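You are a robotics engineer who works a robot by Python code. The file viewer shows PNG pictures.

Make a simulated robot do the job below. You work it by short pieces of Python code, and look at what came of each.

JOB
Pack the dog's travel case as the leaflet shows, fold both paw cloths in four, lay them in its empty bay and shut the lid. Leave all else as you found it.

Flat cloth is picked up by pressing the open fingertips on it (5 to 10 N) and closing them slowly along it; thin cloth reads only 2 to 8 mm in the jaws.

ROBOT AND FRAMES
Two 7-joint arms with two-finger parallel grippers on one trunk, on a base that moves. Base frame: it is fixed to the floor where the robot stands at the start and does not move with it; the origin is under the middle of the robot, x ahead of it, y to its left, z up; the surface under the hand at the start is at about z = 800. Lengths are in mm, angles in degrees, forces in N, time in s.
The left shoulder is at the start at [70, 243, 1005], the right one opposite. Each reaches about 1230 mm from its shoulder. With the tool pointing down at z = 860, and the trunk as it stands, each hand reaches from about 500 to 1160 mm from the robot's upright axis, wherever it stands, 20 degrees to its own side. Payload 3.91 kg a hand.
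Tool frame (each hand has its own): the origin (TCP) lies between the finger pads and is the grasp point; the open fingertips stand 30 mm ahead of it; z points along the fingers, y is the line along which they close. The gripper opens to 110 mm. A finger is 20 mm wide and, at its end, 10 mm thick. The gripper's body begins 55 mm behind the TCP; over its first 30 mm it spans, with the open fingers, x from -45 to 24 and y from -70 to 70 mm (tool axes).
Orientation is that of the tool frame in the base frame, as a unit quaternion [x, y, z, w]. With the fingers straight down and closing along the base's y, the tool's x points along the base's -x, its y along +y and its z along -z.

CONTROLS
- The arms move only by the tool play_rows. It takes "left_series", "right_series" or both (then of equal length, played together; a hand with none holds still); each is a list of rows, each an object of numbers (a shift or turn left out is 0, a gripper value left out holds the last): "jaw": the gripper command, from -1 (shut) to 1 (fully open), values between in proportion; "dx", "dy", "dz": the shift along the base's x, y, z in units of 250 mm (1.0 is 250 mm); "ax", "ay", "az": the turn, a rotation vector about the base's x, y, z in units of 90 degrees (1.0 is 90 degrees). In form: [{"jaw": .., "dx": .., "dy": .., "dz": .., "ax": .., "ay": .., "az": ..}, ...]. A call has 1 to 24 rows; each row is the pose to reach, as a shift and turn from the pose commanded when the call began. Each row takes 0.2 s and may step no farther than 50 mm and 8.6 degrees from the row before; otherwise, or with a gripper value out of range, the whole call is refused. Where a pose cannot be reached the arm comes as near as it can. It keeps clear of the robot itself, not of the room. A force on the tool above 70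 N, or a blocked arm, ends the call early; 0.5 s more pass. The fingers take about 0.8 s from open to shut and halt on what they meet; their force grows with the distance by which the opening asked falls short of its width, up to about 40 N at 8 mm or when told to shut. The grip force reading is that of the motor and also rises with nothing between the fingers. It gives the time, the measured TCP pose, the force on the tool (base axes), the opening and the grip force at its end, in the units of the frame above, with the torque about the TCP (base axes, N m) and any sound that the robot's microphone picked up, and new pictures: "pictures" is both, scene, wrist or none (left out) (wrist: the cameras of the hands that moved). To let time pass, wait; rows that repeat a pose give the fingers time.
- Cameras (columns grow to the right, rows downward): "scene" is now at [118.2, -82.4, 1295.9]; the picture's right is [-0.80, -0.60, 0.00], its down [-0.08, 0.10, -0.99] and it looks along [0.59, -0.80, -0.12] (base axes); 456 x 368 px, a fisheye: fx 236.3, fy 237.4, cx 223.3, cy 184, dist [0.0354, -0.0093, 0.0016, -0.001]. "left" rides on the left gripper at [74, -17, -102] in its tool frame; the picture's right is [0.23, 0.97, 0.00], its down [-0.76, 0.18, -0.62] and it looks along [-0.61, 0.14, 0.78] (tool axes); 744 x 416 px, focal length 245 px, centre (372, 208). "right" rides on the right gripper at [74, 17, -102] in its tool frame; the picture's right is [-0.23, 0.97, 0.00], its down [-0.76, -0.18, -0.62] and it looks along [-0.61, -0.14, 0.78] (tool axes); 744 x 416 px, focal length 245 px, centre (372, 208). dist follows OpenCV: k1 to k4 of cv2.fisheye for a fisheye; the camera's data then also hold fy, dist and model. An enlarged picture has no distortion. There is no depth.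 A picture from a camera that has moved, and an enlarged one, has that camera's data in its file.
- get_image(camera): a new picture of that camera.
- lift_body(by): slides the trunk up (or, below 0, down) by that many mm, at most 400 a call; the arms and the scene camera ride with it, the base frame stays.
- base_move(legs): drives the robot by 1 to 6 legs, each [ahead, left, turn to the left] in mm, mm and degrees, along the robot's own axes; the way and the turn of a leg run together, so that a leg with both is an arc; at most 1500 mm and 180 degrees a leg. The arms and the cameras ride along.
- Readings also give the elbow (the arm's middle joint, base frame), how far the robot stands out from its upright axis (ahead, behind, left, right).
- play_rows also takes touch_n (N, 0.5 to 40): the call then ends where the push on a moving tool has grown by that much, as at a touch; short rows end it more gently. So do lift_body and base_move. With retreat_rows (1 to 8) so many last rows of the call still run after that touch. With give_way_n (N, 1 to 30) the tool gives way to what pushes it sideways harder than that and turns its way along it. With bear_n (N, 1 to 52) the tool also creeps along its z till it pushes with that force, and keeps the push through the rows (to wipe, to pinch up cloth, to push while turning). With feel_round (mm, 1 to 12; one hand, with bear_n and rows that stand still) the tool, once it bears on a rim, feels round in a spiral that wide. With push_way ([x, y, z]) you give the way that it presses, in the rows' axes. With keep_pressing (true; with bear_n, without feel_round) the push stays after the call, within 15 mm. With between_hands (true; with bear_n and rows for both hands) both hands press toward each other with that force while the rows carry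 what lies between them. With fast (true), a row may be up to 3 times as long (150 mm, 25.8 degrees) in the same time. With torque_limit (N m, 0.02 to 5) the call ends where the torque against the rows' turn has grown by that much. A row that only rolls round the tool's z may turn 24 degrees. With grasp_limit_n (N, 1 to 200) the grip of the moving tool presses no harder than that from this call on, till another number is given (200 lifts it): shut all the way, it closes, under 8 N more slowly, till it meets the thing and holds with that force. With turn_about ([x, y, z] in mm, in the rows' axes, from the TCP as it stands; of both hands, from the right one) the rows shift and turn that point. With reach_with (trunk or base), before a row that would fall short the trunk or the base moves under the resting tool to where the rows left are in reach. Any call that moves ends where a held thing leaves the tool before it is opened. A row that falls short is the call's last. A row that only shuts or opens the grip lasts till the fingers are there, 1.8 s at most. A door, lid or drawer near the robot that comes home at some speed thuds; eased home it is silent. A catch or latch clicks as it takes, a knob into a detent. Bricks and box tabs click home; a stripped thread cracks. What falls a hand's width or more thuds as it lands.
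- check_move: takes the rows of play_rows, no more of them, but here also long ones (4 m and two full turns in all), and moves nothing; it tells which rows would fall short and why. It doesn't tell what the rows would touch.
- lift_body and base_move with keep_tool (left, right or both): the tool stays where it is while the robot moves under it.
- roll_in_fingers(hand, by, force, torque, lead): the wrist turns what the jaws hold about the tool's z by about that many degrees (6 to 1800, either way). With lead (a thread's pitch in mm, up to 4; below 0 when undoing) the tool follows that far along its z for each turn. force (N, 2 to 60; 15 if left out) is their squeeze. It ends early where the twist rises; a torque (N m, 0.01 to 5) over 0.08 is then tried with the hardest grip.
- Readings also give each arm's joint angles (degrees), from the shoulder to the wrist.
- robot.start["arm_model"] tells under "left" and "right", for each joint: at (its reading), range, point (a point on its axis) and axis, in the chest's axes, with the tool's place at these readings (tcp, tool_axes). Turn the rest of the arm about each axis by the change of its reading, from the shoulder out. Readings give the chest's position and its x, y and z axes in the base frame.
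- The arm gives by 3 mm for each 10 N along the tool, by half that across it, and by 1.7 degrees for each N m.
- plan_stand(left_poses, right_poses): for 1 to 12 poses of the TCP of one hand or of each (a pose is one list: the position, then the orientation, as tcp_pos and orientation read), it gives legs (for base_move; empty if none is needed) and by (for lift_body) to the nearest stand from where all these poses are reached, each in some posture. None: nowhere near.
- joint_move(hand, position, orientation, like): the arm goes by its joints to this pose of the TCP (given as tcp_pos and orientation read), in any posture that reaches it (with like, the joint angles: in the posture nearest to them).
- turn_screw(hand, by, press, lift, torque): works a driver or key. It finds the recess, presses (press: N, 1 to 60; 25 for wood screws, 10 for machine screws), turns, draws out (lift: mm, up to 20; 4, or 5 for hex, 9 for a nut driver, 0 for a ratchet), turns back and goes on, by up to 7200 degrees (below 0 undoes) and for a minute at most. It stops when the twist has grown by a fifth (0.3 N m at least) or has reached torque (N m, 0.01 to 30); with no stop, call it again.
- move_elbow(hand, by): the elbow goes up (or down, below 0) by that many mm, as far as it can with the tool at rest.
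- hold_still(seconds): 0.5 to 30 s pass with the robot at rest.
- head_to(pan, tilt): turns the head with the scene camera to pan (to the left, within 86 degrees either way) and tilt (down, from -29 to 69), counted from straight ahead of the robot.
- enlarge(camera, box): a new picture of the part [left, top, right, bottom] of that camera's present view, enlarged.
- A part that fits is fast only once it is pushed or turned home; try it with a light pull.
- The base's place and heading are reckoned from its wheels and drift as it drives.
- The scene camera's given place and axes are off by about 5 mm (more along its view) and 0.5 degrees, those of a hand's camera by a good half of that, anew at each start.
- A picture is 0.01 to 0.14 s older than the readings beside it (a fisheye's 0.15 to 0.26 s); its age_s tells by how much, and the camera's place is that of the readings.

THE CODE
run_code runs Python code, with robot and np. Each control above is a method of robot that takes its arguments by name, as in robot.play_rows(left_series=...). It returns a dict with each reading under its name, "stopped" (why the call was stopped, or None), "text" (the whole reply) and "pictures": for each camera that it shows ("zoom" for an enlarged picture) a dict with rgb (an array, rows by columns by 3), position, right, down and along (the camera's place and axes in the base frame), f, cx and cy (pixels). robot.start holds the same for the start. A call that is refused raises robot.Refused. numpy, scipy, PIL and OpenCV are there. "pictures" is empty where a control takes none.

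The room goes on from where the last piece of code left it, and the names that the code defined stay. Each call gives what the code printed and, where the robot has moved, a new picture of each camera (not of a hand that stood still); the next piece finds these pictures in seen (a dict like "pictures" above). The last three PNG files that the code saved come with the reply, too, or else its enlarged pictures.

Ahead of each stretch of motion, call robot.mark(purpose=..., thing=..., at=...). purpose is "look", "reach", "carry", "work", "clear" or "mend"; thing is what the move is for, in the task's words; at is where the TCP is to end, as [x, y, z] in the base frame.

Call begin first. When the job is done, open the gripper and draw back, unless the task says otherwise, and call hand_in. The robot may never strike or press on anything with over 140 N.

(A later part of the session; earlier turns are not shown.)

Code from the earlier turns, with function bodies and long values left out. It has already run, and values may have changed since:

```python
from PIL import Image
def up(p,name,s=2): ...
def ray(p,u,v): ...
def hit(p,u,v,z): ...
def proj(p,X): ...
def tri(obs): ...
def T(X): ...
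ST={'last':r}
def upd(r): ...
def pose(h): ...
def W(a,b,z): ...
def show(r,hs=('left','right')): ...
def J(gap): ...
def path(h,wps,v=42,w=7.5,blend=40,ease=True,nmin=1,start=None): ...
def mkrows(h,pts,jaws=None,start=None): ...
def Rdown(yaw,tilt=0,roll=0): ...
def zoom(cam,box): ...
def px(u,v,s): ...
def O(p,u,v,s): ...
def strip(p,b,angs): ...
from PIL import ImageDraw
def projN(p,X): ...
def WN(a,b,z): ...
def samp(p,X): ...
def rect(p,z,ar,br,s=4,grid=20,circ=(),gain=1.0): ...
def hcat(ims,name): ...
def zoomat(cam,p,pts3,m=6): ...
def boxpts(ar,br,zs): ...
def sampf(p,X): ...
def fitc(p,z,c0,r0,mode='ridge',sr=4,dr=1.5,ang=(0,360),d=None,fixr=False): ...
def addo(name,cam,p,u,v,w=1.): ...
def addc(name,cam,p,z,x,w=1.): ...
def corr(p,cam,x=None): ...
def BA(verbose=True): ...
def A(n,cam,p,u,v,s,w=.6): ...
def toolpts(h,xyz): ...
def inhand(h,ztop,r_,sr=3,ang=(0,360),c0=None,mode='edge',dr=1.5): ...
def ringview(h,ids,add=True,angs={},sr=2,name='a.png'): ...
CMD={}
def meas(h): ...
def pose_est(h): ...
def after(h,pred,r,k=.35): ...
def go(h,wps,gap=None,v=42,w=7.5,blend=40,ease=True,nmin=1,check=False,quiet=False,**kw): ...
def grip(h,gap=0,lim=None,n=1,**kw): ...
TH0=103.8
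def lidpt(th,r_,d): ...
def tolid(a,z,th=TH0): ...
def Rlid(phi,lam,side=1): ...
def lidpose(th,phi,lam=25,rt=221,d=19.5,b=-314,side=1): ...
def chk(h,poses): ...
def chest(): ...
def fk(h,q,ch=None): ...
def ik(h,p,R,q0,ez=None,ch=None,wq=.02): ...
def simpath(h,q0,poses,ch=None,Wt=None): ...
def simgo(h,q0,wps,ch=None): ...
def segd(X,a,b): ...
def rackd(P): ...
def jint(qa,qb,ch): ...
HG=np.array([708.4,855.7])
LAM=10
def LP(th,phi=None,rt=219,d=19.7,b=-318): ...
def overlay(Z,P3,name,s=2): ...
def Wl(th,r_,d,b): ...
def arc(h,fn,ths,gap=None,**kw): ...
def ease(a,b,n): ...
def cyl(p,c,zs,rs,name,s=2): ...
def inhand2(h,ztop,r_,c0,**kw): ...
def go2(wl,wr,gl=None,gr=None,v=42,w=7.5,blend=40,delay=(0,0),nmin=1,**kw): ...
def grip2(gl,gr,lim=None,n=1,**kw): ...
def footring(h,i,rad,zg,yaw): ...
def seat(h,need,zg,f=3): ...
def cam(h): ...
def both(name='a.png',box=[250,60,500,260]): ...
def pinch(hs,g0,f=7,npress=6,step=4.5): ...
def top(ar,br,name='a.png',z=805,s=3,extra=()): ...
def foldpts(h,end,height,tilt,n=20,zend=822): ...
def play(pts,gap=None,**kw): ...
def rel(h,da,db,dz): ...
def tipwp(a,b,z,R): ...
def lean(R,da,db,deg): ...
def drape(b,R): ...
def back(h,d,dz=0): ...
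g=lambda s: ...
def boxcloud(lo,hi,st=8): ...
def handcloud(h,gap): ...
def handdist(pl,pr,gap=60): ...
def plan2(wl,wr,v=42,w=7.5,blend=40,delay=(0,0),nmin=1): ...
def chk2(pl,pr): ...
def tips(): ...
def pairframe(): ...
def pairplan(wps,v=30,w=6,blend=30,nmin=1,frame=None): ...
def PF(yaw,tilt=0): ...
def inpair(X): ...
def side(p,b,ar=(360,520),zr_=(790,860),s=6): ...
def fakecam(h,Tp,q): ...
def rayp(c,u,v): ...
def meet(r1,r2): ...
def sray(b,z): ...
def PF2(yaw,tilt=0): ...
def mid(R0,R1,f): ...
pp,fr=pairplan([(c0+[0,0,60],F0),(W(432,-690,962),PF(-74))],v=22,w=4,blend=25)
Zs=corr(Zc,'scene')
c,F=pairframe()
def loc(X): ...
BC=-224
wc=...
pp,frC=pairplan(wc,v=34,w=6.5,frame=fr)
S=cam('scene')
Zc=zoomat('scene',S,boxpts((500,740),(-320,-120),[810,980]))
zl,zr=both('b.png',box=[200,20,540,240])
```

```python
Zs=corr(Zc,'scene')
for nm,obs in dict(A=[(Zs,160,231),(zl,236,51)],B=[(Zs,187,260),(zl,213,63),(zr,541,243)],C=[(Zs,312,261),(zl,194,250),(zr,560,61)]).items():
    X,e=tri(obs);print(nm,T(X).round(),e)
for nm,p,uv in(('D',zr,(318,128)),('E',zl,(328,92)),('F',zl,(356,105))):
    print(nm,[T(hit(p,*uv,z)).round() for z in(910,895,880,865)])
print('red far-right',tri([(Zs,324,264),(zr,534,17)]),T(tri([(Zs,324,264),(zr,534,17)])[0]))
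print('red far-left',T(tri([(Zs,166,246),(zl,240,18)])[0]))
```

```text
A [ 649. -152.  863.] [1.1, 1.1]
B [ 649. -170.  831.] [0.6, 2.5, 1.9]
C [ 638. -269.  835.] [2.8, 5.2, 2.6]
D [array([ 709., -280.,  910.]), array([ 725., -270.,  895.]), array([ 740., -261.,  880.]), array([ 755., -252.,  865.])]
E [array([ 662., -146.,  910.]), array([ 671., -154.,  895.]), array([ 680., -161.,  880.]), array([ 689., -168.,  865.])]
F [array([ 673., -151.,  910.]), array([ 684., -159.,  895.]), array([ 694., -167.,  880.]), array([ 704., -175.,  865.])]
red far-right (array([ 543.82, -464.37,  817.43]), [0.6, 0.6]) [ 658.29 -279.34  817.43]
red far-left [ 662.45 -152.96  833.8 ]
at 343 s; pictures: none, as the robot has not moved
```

```python
BC=-226
wd=[(W(634,BC,942),PF(0,35)),(W(604,BC,905),PF(0,35)),(W(578,BC,873),PF(0,35)),(W(558,BC,851),PF(0,35))]
pp,frD=pairplan(wd,v=12,w=4,blend=15,frame=frC)
chk2(pp['left'],pp['right'])
robot.mark(purpose='carry',thing='blue paw cloth',at=[float(x) for x in pp['left'][-1][0]])
r=play(pp)
zl,zr=both('b.png',box=[200,20,540,240])
```

```text
14 every row is in reach
t 346.0 stopped None base [-275.3, -195.4, -17.5]
left T [ 541.22 -178.83  872.7 ] q [0.788, 0.529, 0.091, 0.301] F [0.2, -0.7, 0.0] tq [-0.06, 0.0, -0.03] gap 8.3 gf 21.4
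   elbowT [ 214.18  314.36 1029.8 ] j [55.0, 43.3, -76.6, 114.7, 33.6, -65.6, -19.9]
right T [ 541.08 -269.15  872.3 ] q [-0.58, 0.749, -0.175, 0.267] F [0.5, 1.9, 0.1] tq [0.07, 0.04, 0.05] gap 7.1 gf 8.6
   elbowT [ 304.16 -790.74 1108.7 ] j [71.2, 34.2, -96.4, 111.7, 33.3, -63.3, -1.5]
at 346 s; pictures: scene, right, left, b.png
```

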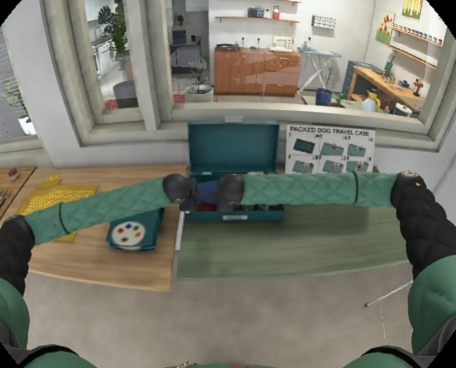

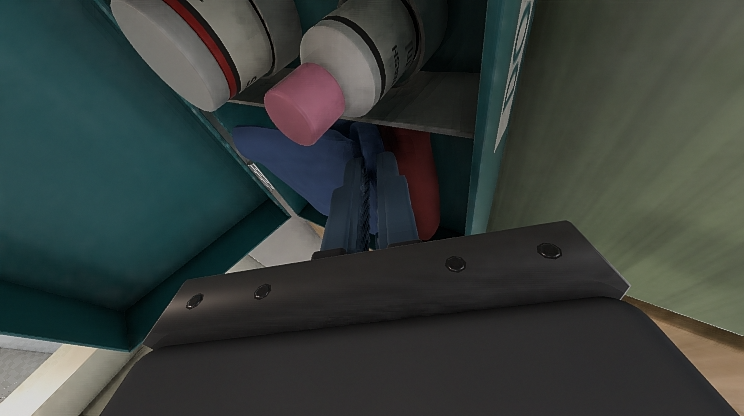

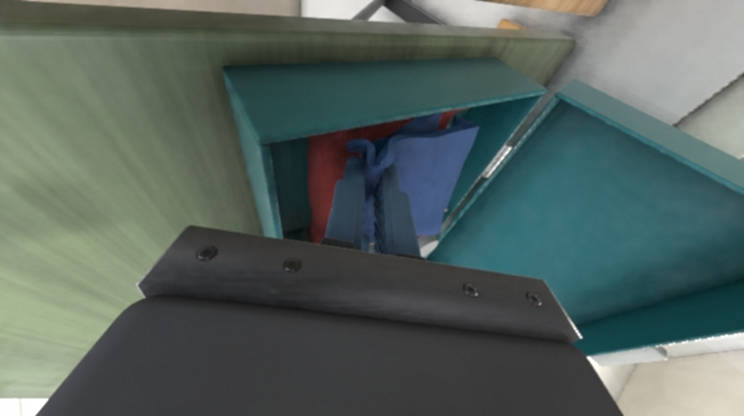

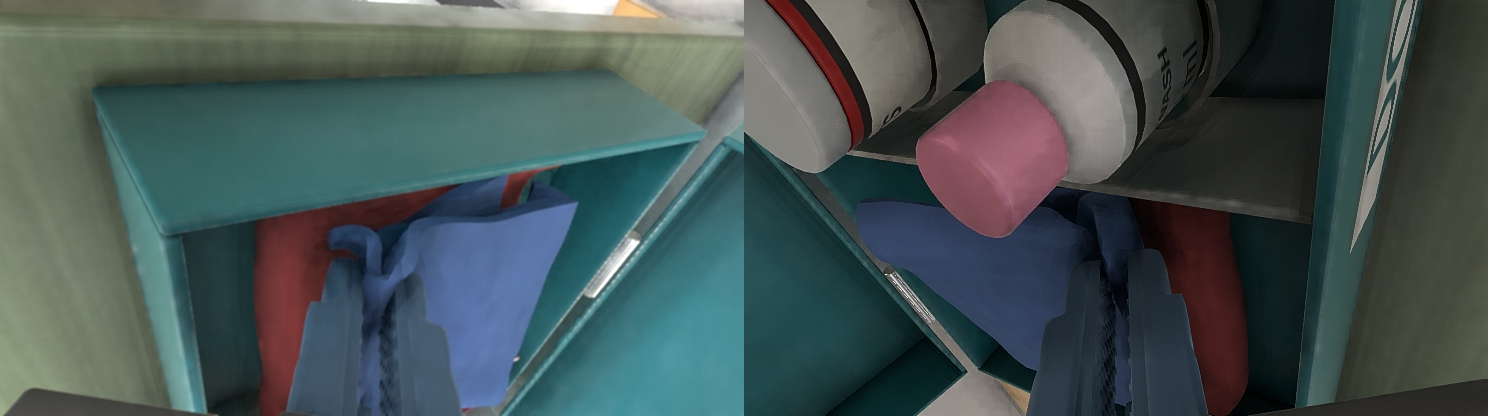

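```python
ppA,frA=pairplan([(W(541,BC,874),PF(0,35)),(W(522,BC,925),PF(0,25))],v=14,w=4,blend=12,frame=frD)
robot.mark(purpose='clear',thing='blue paw cloth',at=[float(x) for x in ppA['left'][-1][0]])
pts={h:[pose_est(h)+(0,)]*2+ppA[h] for h in ppA}
r=play(pts,gap=26)
zl,zr=both('b.png',box=[220,20,540,220])
```

```text
t 354.0 stopped None base [-275.3, -195.4, -17.5]
left T [ 508.37 -182.06  950.5 ] q [0.8, 0.549, 0.039, 0.239] F [-0.1, -0.7, 1.1] tq [-0.01, 0.02, -0.01] gap 26.1 gf 0.1
   elbowT [ 231.62  322.9  1066.1 ] j [61.1, 44.4, -74.1, 119.9, 50.1, -75.0, -20.3]
right T [ 508.76 -269.07  950.1 ] q [-0.587, 0.772, -0.107, 0.219] F [-0.5, -0.2, -0.2] tq [0.03, -0.03, 0.02] gap 25.9 gf 0.0
   elbowT [ 311.71 -798.73 1155.5 ] j [77.3, 35.7, -93.3, 116.8, 51.5, -69.0, -4.4]
at 354 s; pictures: scene, right, left, b.png
```

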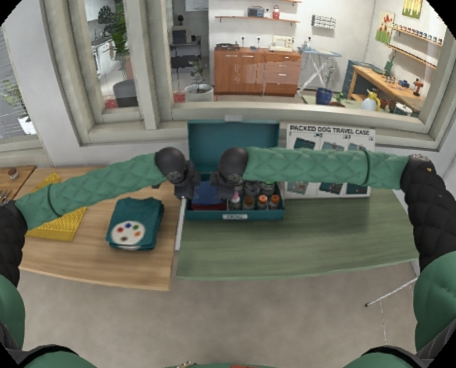

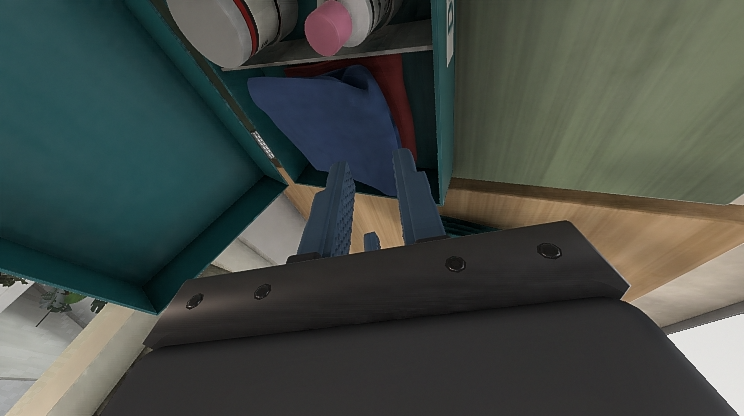

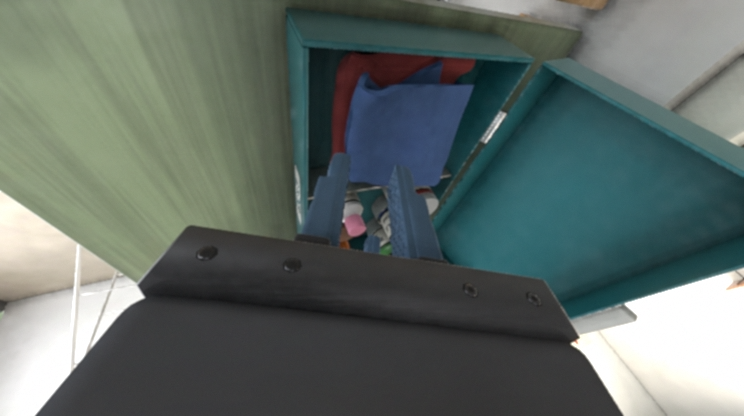

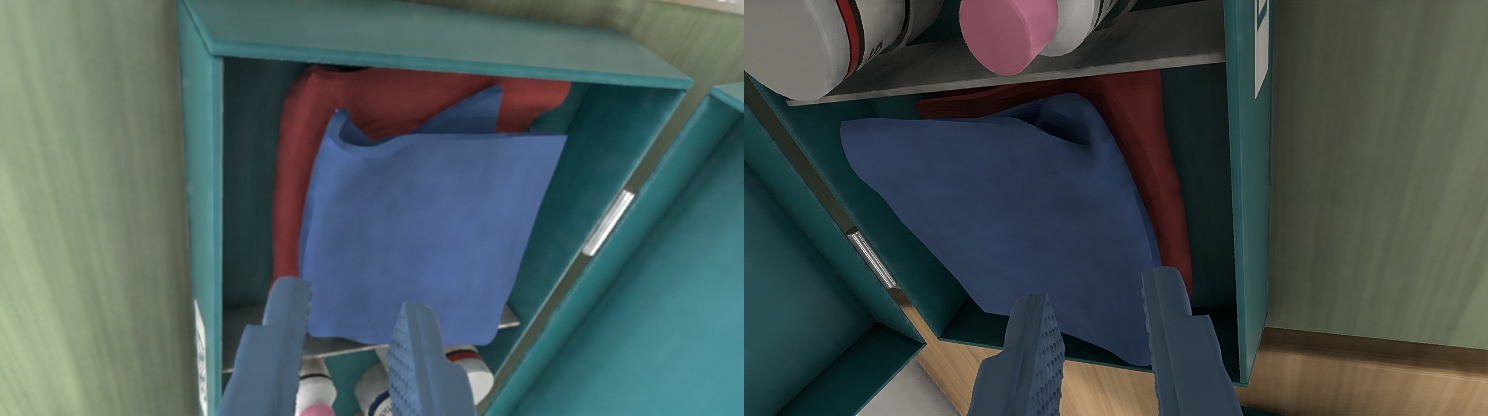

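```python
S=cam('scene');Zs=corr(zoomat('scene',S,boxpts((500,720),(-300,-140),[820,880])),'scene');Image.fromarray(Zs['rgb']).save('d.png')
for nm,obs in dict(farleft=[(zl,566,136),(zr,243,311)],farright=[(zl,497,338),(zr,99,124)],foldleft=[(zl,328,135),(zr,400,364)],foldright=[(zl,308,330),(zr,345,120)]).items():
    X,e=tri(obs);print(nm,T(X).round(),e)
z1=zoom('left',[325,35,495,135]);z2=zoom('right',[235,40,425,150]);hcat([Image.fromarray(z1['rgb']),Image.fromarray(z2['rgb'])],'e.png')
```

```text
farleft [ 653. -170.  848.] [1.1, 1.1]
farright [ 666. -289.  860.] [4.9, 4.9]
foldleft [ 539. -165.  863.] [6.1, 6.1]
foldright [ 550. -280.  845.] [1.8, 1.8]
at 354 s; pictures: d.png, e.png
```

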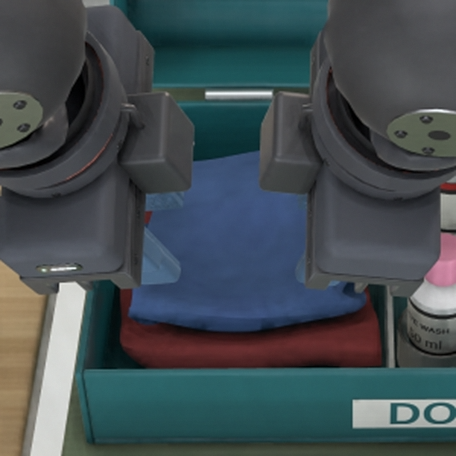

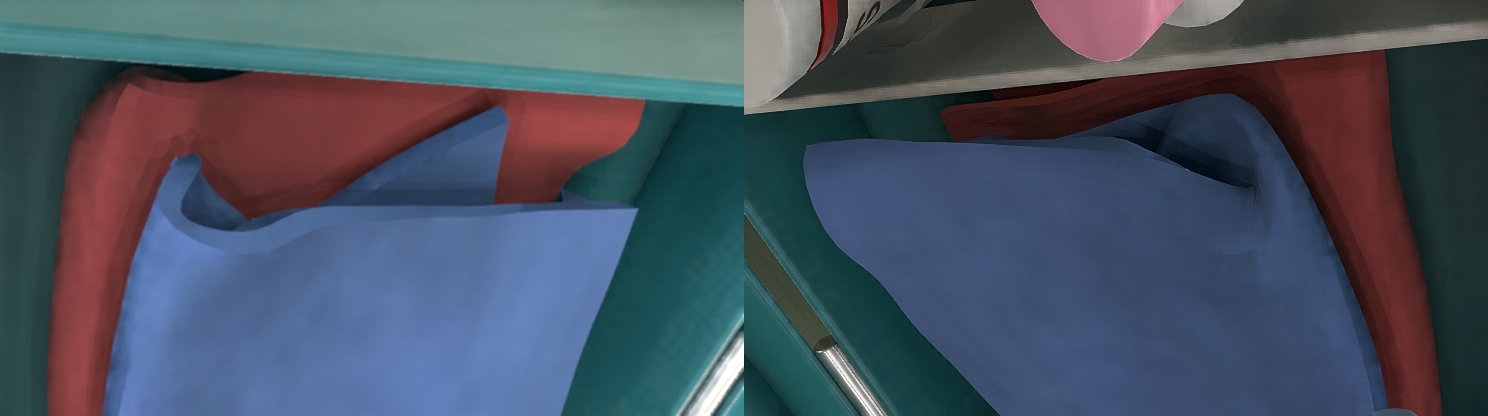

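```python
print(TH0,LAM,HG)
hv=LP(TH0,rt=262);print(T(hv[0]),T(hv[1].apply([0,0,1])))
cR=pose_est('right')[1]
wr=[tipwp(600,-305,1075,mid(cR,hv[1],.5)),tipwp(725,-318,1128,hv[1]),hv]
wl=[(W(440,-110,985),None),(W(350,20,1000),Rdown(-60))]
pl,pr=plan2(wl,wr,v=38,w=7,blend=25)
chk2(pl,pr);print(handdist(pl,pr,40))
for h,p_ in(('left',pl),('right',pr)):
    o=simpath(h,ST['last'][h+'_joint angles'],[x[:2] for x in p_])
    for (q,P,e),x in list(zip(o,p_))[::2]+[(o[-1],p_[-1])]: print(h,T(x[0]+x[1].apply([0,0,30])).round(),q.round(),'elbow',T(P[3]).round(),round(e,1))
def LC(t): return LP(t,phi=np.interp(t,[0,15,TH0],[16,24,98]),rt=np.interp(t,[0,15],[224,219]))
ths=list(np.linspace(TH0,15,16))+[10,5,0]
o2=simpath('right',o[-1][0],[LP(TH0,rt=240),LP(TH0,rt=219)]+[LC(t) for t in ths])
cl=handcloud('right',22)
for (q,P,e),t in list(zip(o2[2:],ths))[::3]:
    p,R=LC(t);print(round(t),q.round(),'elbow',T(P[3]).round(),'wrist',T(P[5]).round(),round(e,1),'lowest',(R.apply(cl)+p)[:,2].min().round())
```

```text
103.8 10 [708.4 855.7]
[ 794.14 -323.21 1134.69] [-0.14  0.17 -0.98]
12 every row is in reach
[45, 79, 125, 166, 208, 250, 292, 331, 371, 407, 432, 442]
left [ 511. -177.  929.] [ 62.  45. -73. 121.  52. -77. -21.] elbow [ 233.  334. 1076.] 0.0
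left [ 468. -133.  950.] [ 62.  52. -72. 128.  54. -77. -20.] elbow [ 193.  379. 1096.] 0.0
left [435. -93. 960.] [ 62.  56. -71. 131.  59. -81. -16.] elbow [ 167.  405. 1112.] 0.0
left [407. -55. 963.] [ 63.  59. -70. 132.  66. -86.  -9.] elbow [ 148.  421. 1125.] 0.0
left [379. -17. 966.] [ 63.  62. -69. 133.  73. -91.  -2.] elbow [ 127.  437. 1137.] 0.0
left [354.  14. 969.] [ 63.  65. -68. 133.  79. -95.   4.] elbow [ 106.  451. 1149.] 0.0
left [350.  20. 970.] [ 63.  66. -68. 133.  80. -95.   4.] elbow [ 103.  453. 1151.] 0.0
right [ 530. -267.  939.] [ 80.  36. -92. 115.  58. -70.  -8.] elbow [ 318. -799. 1177.] 0.0
right [ 562. -284. 1002.] [ 84.  36. -89. 110.  73. -73. -16.] elbow [ 323. -799. 1217.] 0.0
right [ 596. -302. 1063.] [ 88.  35. -86. 102.  85. -79. -23.] elbow [ 331. -791. 1249.] 0.0
right [ 654. -311. 1098.] [ 90.  30. -84.  88.  95. -85. -32.] elbow [ 352. -752. 1266.] 0.0
right [ 720. -317. 1122.] [ 92.  23. -84.  70. 102. -94. -42.] elbow [ 378. -689. 1280.] 0.0
right [ 779. -318. 1109.] [ 92.  17. -85.  55. 101. -95. -50.] elbow [ 395. -633. 1278.] 0.0
right [ 790. -318. 1105.] [ 92.  16. -85.  52. 101. -95. -52.] elbow [ 398. -621. 1277.] 0.0
104 [ 89.  17. -86.  56. 100. -93. -51.] elbow [ 395. -635. 1255.] wrist [ 810. -356. 1278.] 0.0 lowest 1059.0
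86 [ 90.  28. -87.  82.  90. -81. -37.] elbow [ 360. -734. 1264.] wrist [ 687. -356. 1291.] 0.0 lowest 1071.0
68 [ 90.  36. -89. 102.  75. -73. -24.] elbow [ 327. -796. 1264.] wrist [ 566. -356. 1268.] 0.0 lowest 1057.0
51 [ 88.  40. -93. 117.  52. -69.  -9.] elbow [ 303. -832. 1245.] wrist [ 456. -356. 1212.] 0.0 lowest 1023.0
33 [ 82.  42. -98. 126.  25. -72.   3.] elbow [ 288. -846. 1197.] wrist [ 366. -356. 1127.] 0.0 lowest 973.0
15 [  73.   42. -103.  128.   -4.  -76.   10.] elbow [ 274. -844. 1130.] wrist [ 304. -356. 1020.] 0.0 lowest 900.0
0 [  67.   41. -107.  125.  -21.  -78.   15.] elbow [ 262. -835. 1081.] wrist [ 276. -356.  935.] 0.0 lowest 830.0
at 354 s; pictures: scene
```

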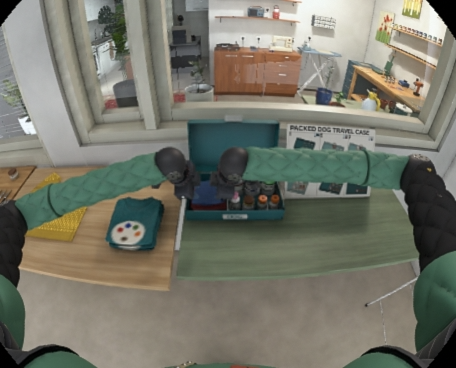

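```python
wl=[(W(450,-110,985),None),(W(385,10,1000),Rdown(-90))]
pl,pr=plan2(wl,wr,v=38,w=7,blend=25);chk2(pl,pr)
robot.mark(purpose='reach',thing='lid of the travel case',at=[float(x) for x in hv[0]])
r=go2(wl,wr,gl=lambda s:26 if s<1 else 110,gr=36,v=38,w=7,blend=25)
Zc=top((480,730),(-520,-110),'f.png',z=850,s=3)
zr=corr(zoom('right',[250,40,500,240]),'right')
im=Image.fromarray(zr['rgb']);d=ImageDraw.Draw(im)
for r_ in(212,234):
    for dd in(14,25.5):
        a,z=lidpt(TH0,r_,dd);uv=projN(zr,np.array([W(a,-287,z),W(a,-357,z)]));d.line([tuple(uv[0]),tuple(uv[1])],fill=(255,0,255))
im.save('e.png')
```

```text
12 every row is in reach
t 356.8 stopped None base [-275.3, -195.4, -17.5]
left T [387.51  10.41 998.9 ] q [0.807, 0.59, -0.002, 0.001] F [-0.1, 0.1, -0.1] tq [-0.02, 0.01, -0.01] gap 109.5 gf 0.1
   elbowT [ 118.77  440.71 1156.7 ] j [65.0, 63.5, -72.1, 128.8, 78.2, -92.8, -26.8]
right T [ 793.09 -322.86 1133.1 ] q [-0.583, 0.805, 0.109, 0.027] F [-0.5, 0.1, 0.7] tq [0.01, 0.01, 0.02] gap 35.8 gf 0.2
   elbowT [ 391.23 -635.57 1269.  ] j [90.2, 16.9, -83.8, 55.2, 99.3, -94.7, -50.3]
at 357 s; pictures: scene, right, left, f.png, e.png
```

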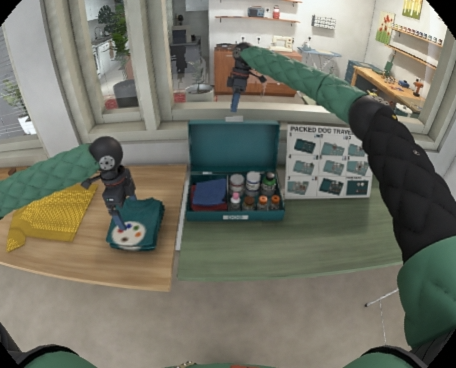

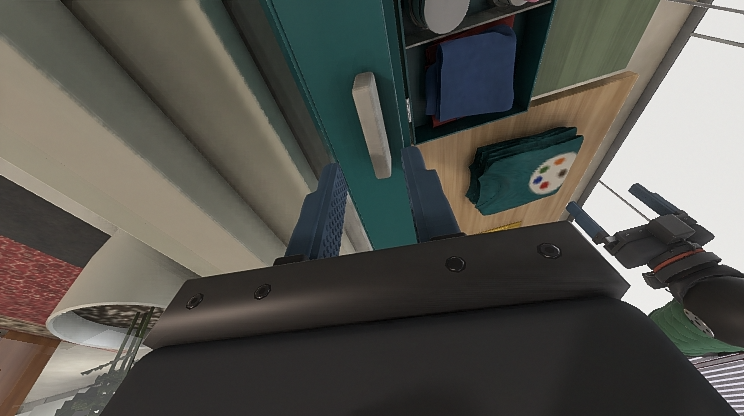

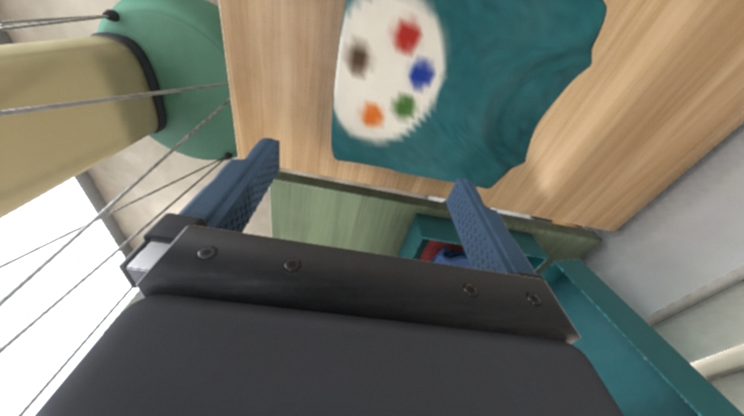

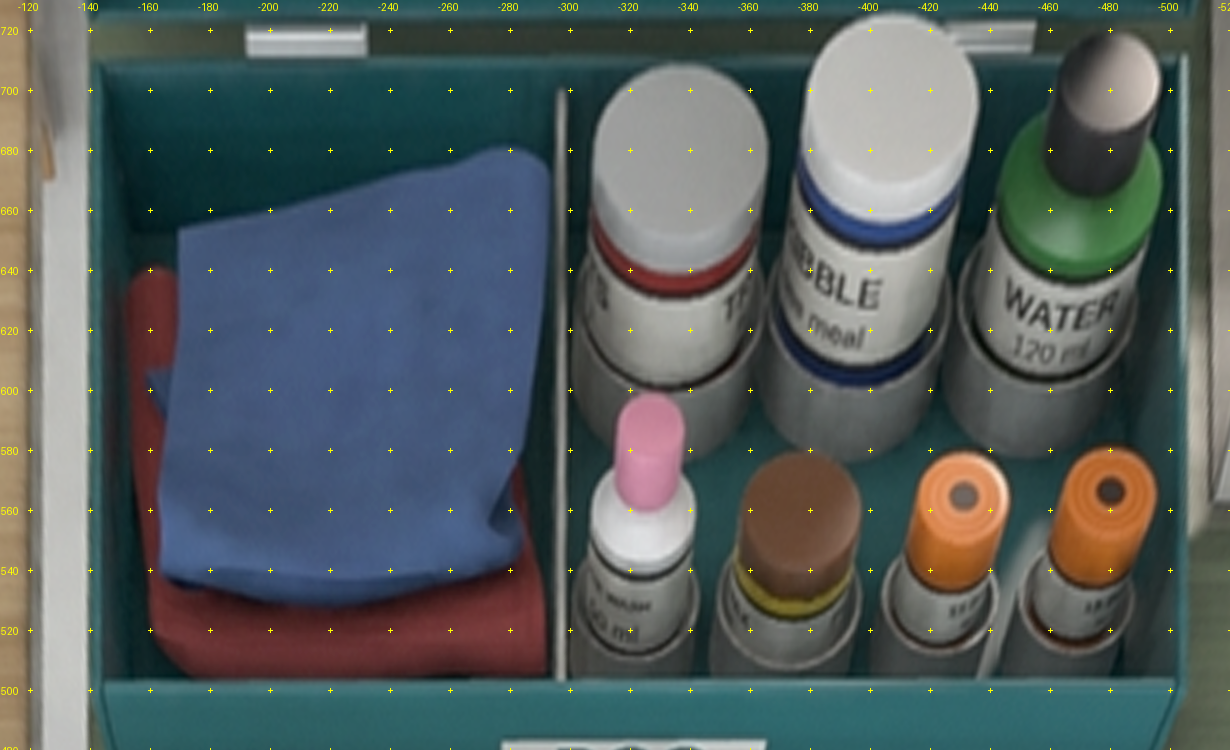

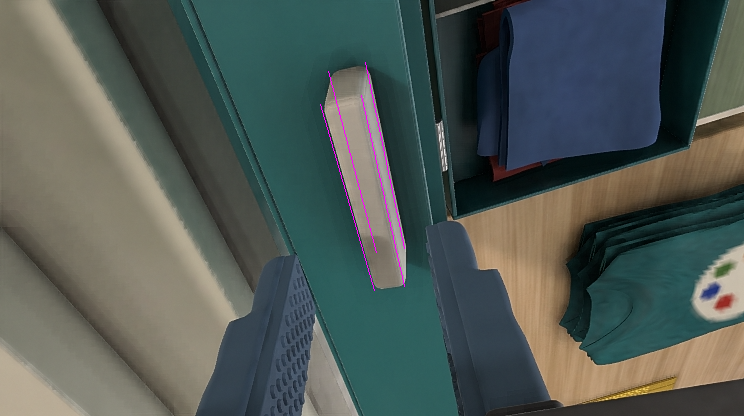

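```python
z1=zoom('right',[400,5,540,140]);Image.fromarray(z1['rgb']).save('e.png')
z2=zoom('scene',[283,120,378,202]);Image.fromarray(z2['rgb']).resize((z2['rgb'].shape[1]*2,z2['rgb'].shape[0]*2),Image.LANCZOS).save('d.png')
z1=corr(z1,'right');hcat([rect(z1,838,(490,720),(-310,-130),s=4,gain=1.5)],'f.png')
```

```text
at 357 s; pictures: e.png, d.png, f.png
```

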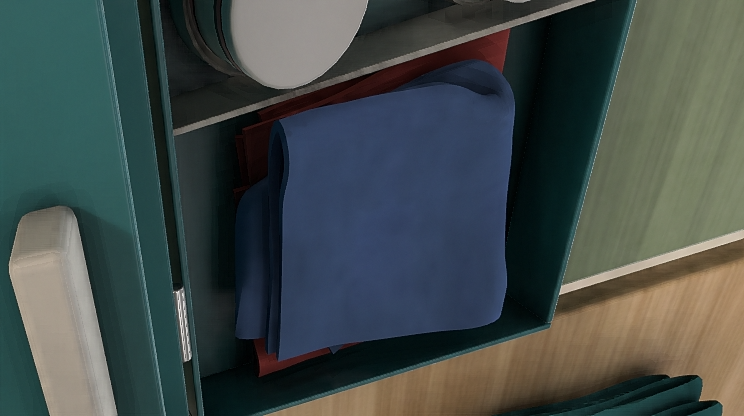

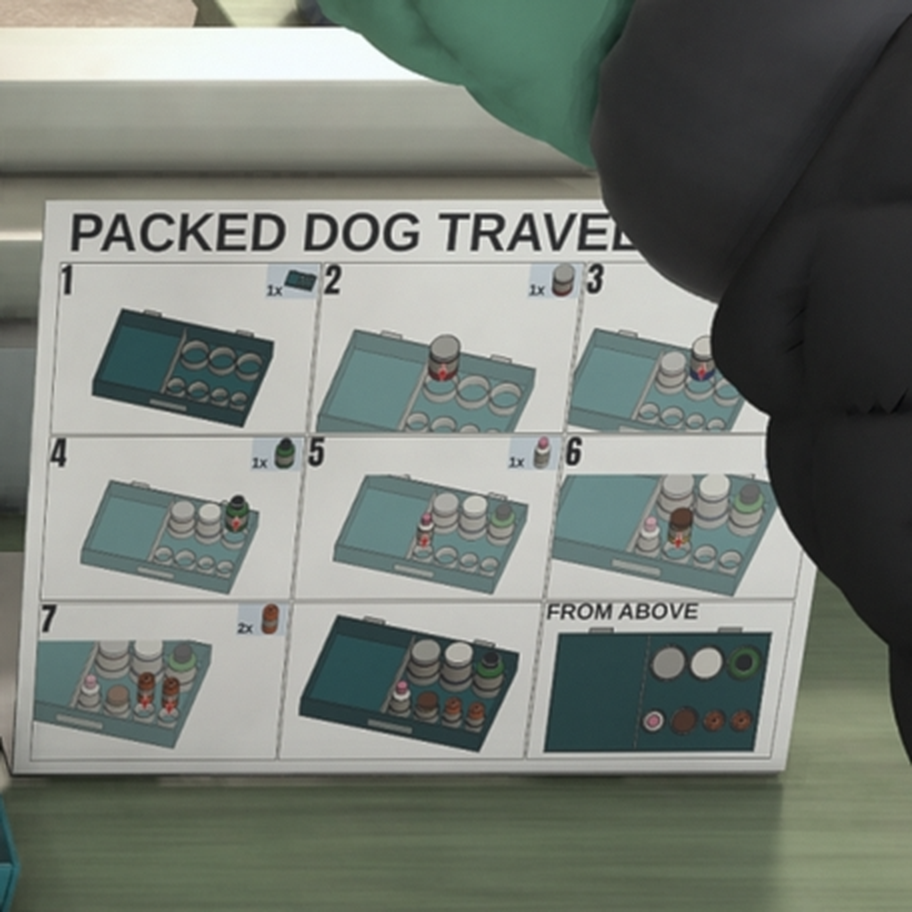

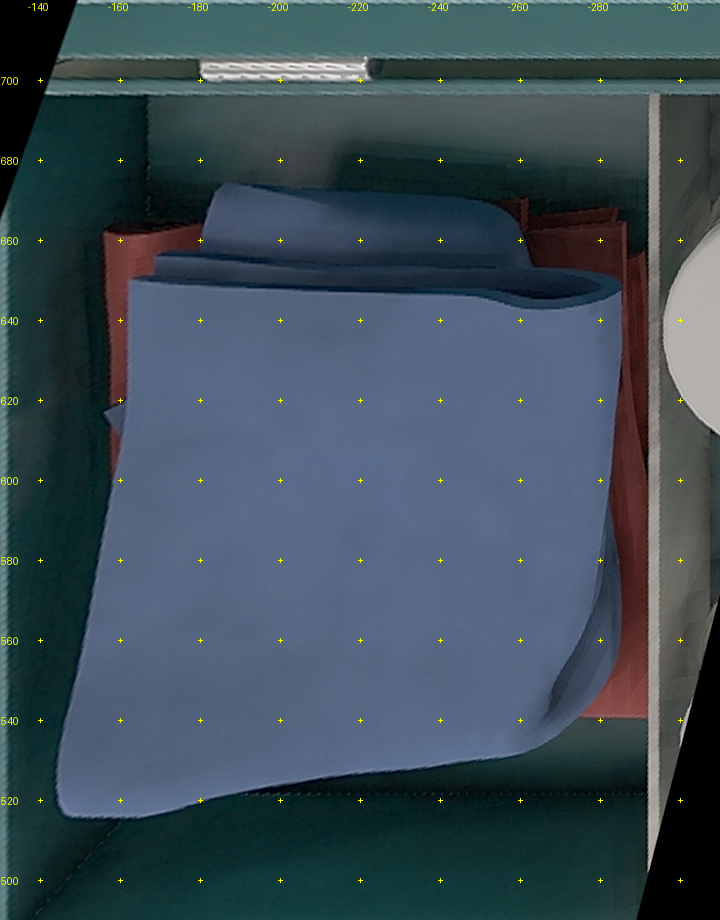

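```python
RV=Rdown(-90)
wl=[tipwp(540,-125,935,RV),tipwp(578,-156,885,RV)]
go('left',wl,gap=58,v=36,check=True)
robot.mark(purpose='mend',thing='blue paw cloth',at=[float(x) for x in wl[-1][0]])
r=go('left',wl,gap=58,v=36,blend=25)
zl=corr(zoom('left',[250,40,510,200]),'left');Image.fromarray(np.clip(255*(zl['rgb']/255.)**(1/1.3),0,255).astype(np.uint8)).resize((1488,832),Image.LANCZOS).save('e.png')
```

```text
10 every row is in reach
t 359.3 stopped None base [-275.3, -195.4, -17.5]
left T [ 577.16 -155.12  913.3 ] q [0.807, 0.591, -0.001, -0.002] F [-0.2, -0.3, -0.3] tq [0.04, -0.01, 0.03] gap 57.9 gf 0.0
   elbowT [ 289.46  260.5  1089.9 ] j [67.3, 36.4, -77.4, 99.3, 71.4, -91.5, -29.4]
at 359 s; pictures: scene, left, e.png
```

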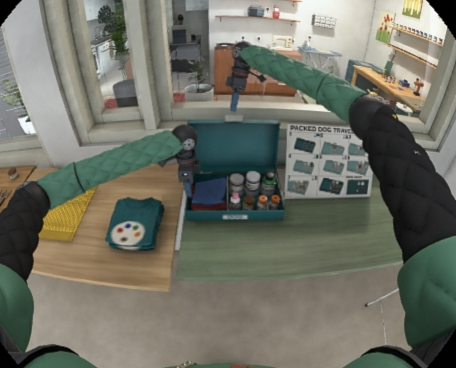

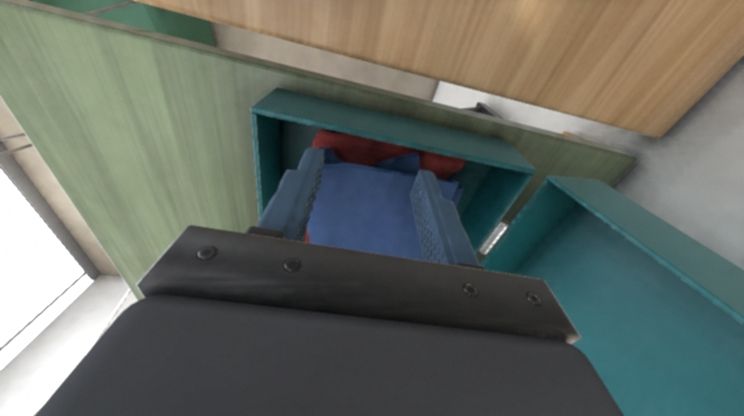

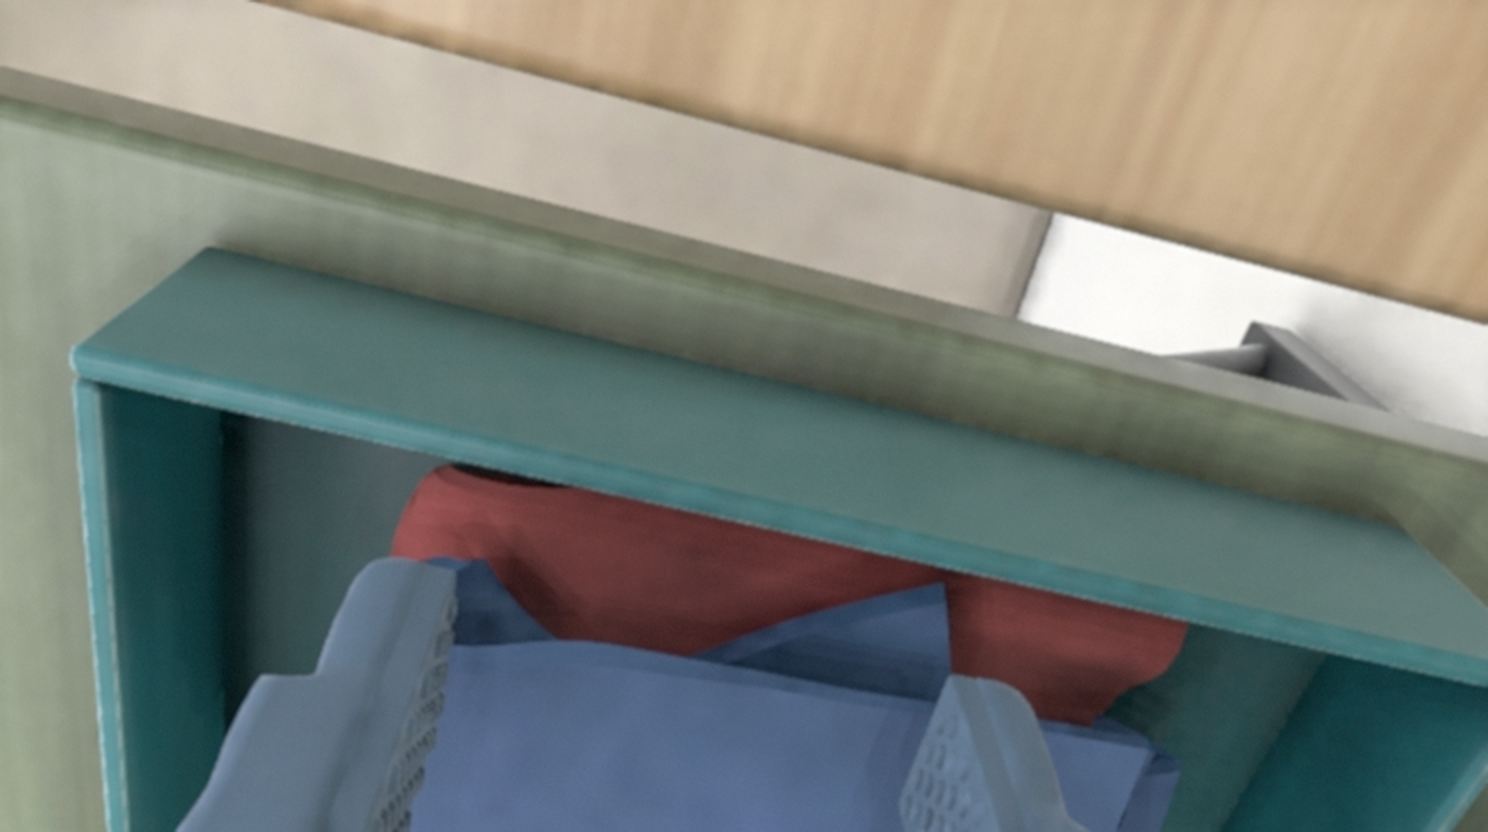

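```python
S=cam('scene');Zs=corr(zoomat('scene',S,boxpts((510,700),(-230,-135),[820,880])),'scene');Image.fromarray(Zs['rgb']).resize((912,912),Image.LANCZOS).save('d.png')
X,e=tri([(zl,945/2,585/2),(z1,333,352)]);print('A',T(X).round(1),e)
X,e=tri([(zl,1150/2,742/2),(z1,279,360)]);print('top far-left',T(X).round(1),e)
X,e=tri([(zl,1177/2,765/2),(z1,268,353)]);print('2nd far-left',T(X).round(1),e)
print('wall inner rim',[T(hit(zl,u/2,v/2,854)).round(1) for u,v in((100,388),(700,517),(1300,647))])
print('top edge',[[T(hit(zl,u/2,v/2,z)).round() for z in(848,856,862)] for u,v in((460,645),(600,645),(750,672),(930,712))])
print('A edge',[T(hit(zl,u/2,v/2,832)).round() for u,v in((945,585),(800,622),(705,655),(950,670),(485,562),(560,638))])
hcat([rect(zl,832,(500,700),(-220,-130),s=5,gain=1.3,grid=10),rect(z1,832,(500,700),(-220,-130),s=5,gain=1.5,grid=10),rect(Zs,832,(500,700),(-220,-130),s=5,gain=1.3,grid=10)],'f.png')
```

```text
A [ 617.9 -154.6  836.2] [2.1, 2.1]
top far-left [ 654.5 -167.6  847.7] [2.1, 2.1]
2nd far-left [ 660.8 -172.2  845.9] [3.0, 3.0]
wall inner rim [array([ 502.3, -144.4,  854. ]), array([ 579.1, -143.9,  854. ]), array([ 666.6, -143.5,  854. ])]
top edge [[array([ 550., -174.,  848.]), array([ 550., -169.,  856.]), array([ 551., -166.,  862.])], [array([ 570., -169.,  848.]), array([ 569., -165.,  856.]), array([ 569., -161.,  862.])], [array([ 592., -168.,  848.]), array([ 591., -164.,  856.]), array([ 590., -161.,  862.])], [array([ 621., -169.,  848.]), array([ 618., -165.,  856.]), array([ 616., -161.,  862.])]]
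A edge [array([ 621., -155.,  832.]), array([ 601., -167.,  832.]), array([ 587., -176.,  832.]), array([ 627., -169.,  832.]), array([ 550., -168.,  832.]), array([ 564., -178.,  832.])]
at 359 s; pictures: d.png, f.png
```

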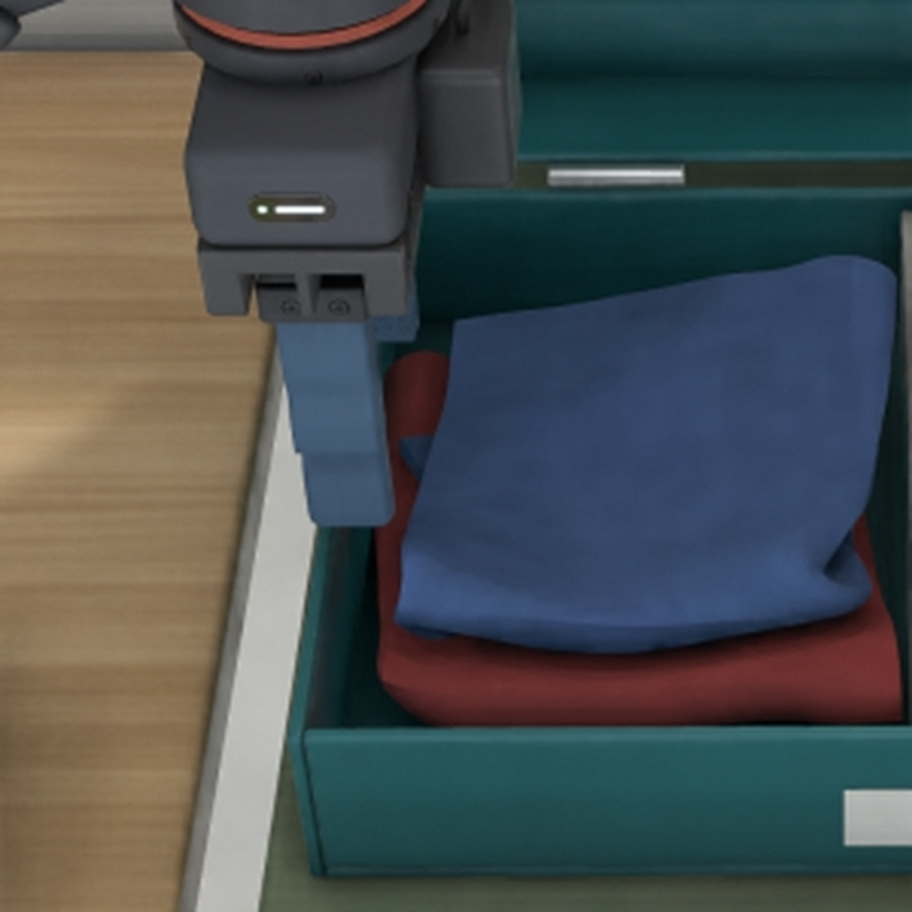

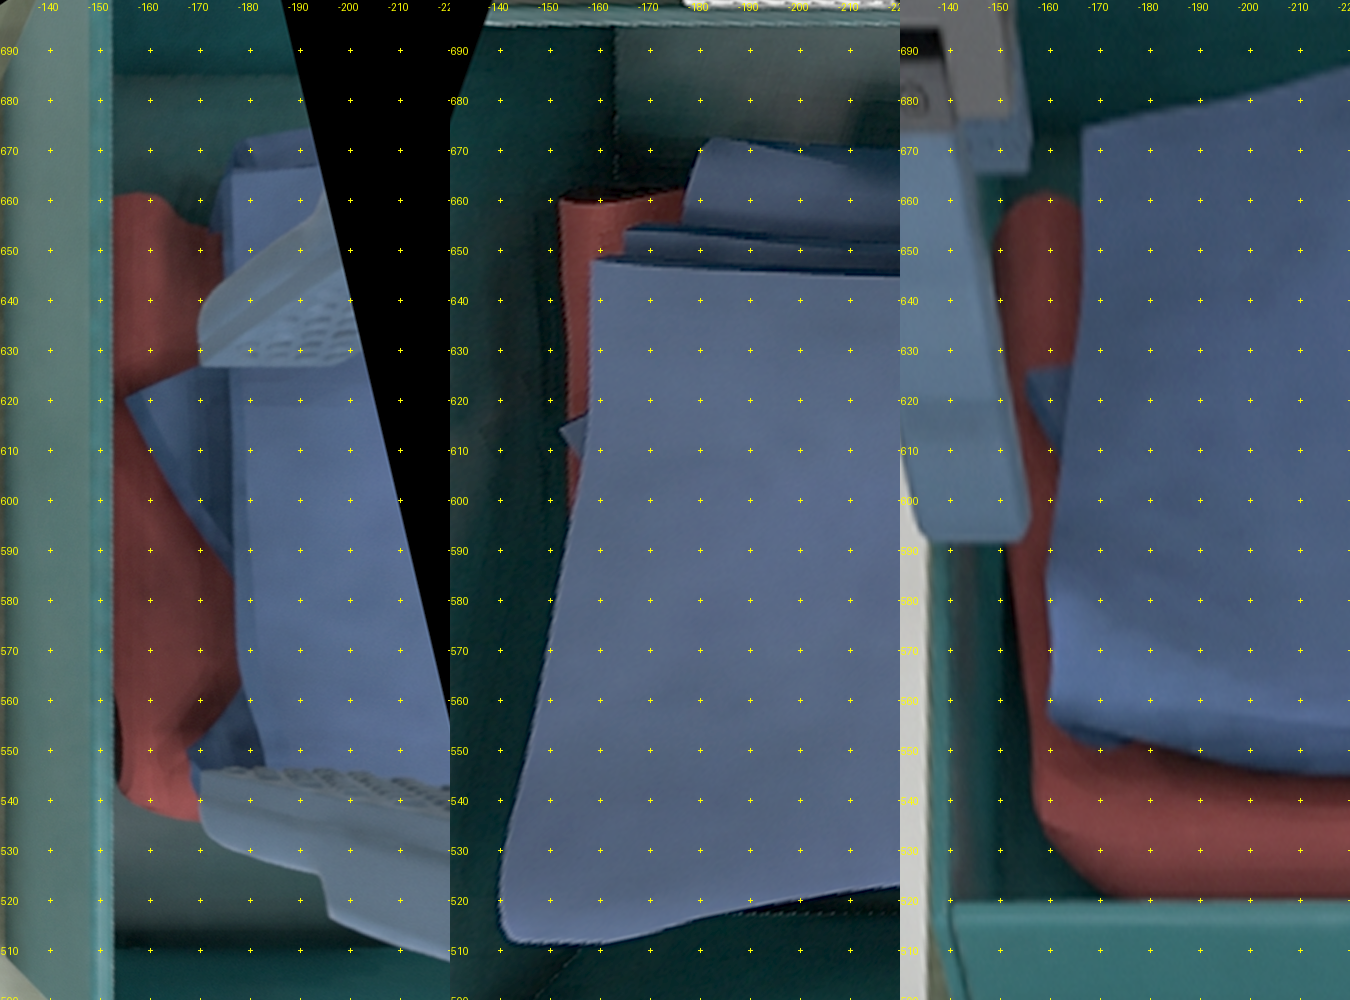

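```python
robot.mark(purpose='mend',thing='blue paw cloth',at=[float(x) for x in tipwp(584,-157,824,RV)[0]])
r=go('left',[tipwp(584,-157,866,RV),tipwp(584,-157,840,RV)],gap=48,v=10,blend=4,touch_n=6)
if not r['stopped']:
    st=pose_est('left');r=play({'left':[st+(0,)]*7},bear_n=4)
    CMD['left']=(meas('left')[0],RV)
def lv(name='e.png',box=[270,70,500,200]):
    z=corr(zoom('left',box),'left');Image.fromarray(np.clip(255*(z['rgb']/255.)**(1/1.4),0,255).astype(np.uint8)).resize((1116,624),Image.LANCZOS).save(name);return z
zl=lv()
S=cam('scene');Zs=corr(zoomat('scene',S,boxpts((510,700),(-230,-135),[820,880])),'scene');Image.fromarray(Zs['rgb']).resize((912,912),Image.LANCZOS).save('d.png')
```

```text
t 361.7 stopped None base [-275.3, -195.4, -17.5]
left T [ 583.26 -155.51  869.4 ] q [0.807, 0.591, -0.002, -0.002] F [-0.1, 0.6, 0.2] tq [0.03, 0.02, -0.02] gap 47.7 gf 0.1
   elbowT [ 287.79  255.15 1071.6 ] j [65.0, 35.4, -78.4, 96.5, 69.2, -88.8, -30.8]
t 363.5 stopped None base [-275.3, -195.4, -17.5]
left T [ 583.75 -156.09  859.8 ] q [0.807, 0.591, -0.002, -0.002] F [0.8, 0.4, -0.3] tq [-0.01, -0.02, 0.01] gap 47.7 gf 0.0
   elbowT [ 283.26  254.24 1066.9 ] j [64.4, 35.2, -78.6, 96.1, 68.7, -88.2, -31.0]
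at 364 s; pictures: scene, left, e.png, d.png
```

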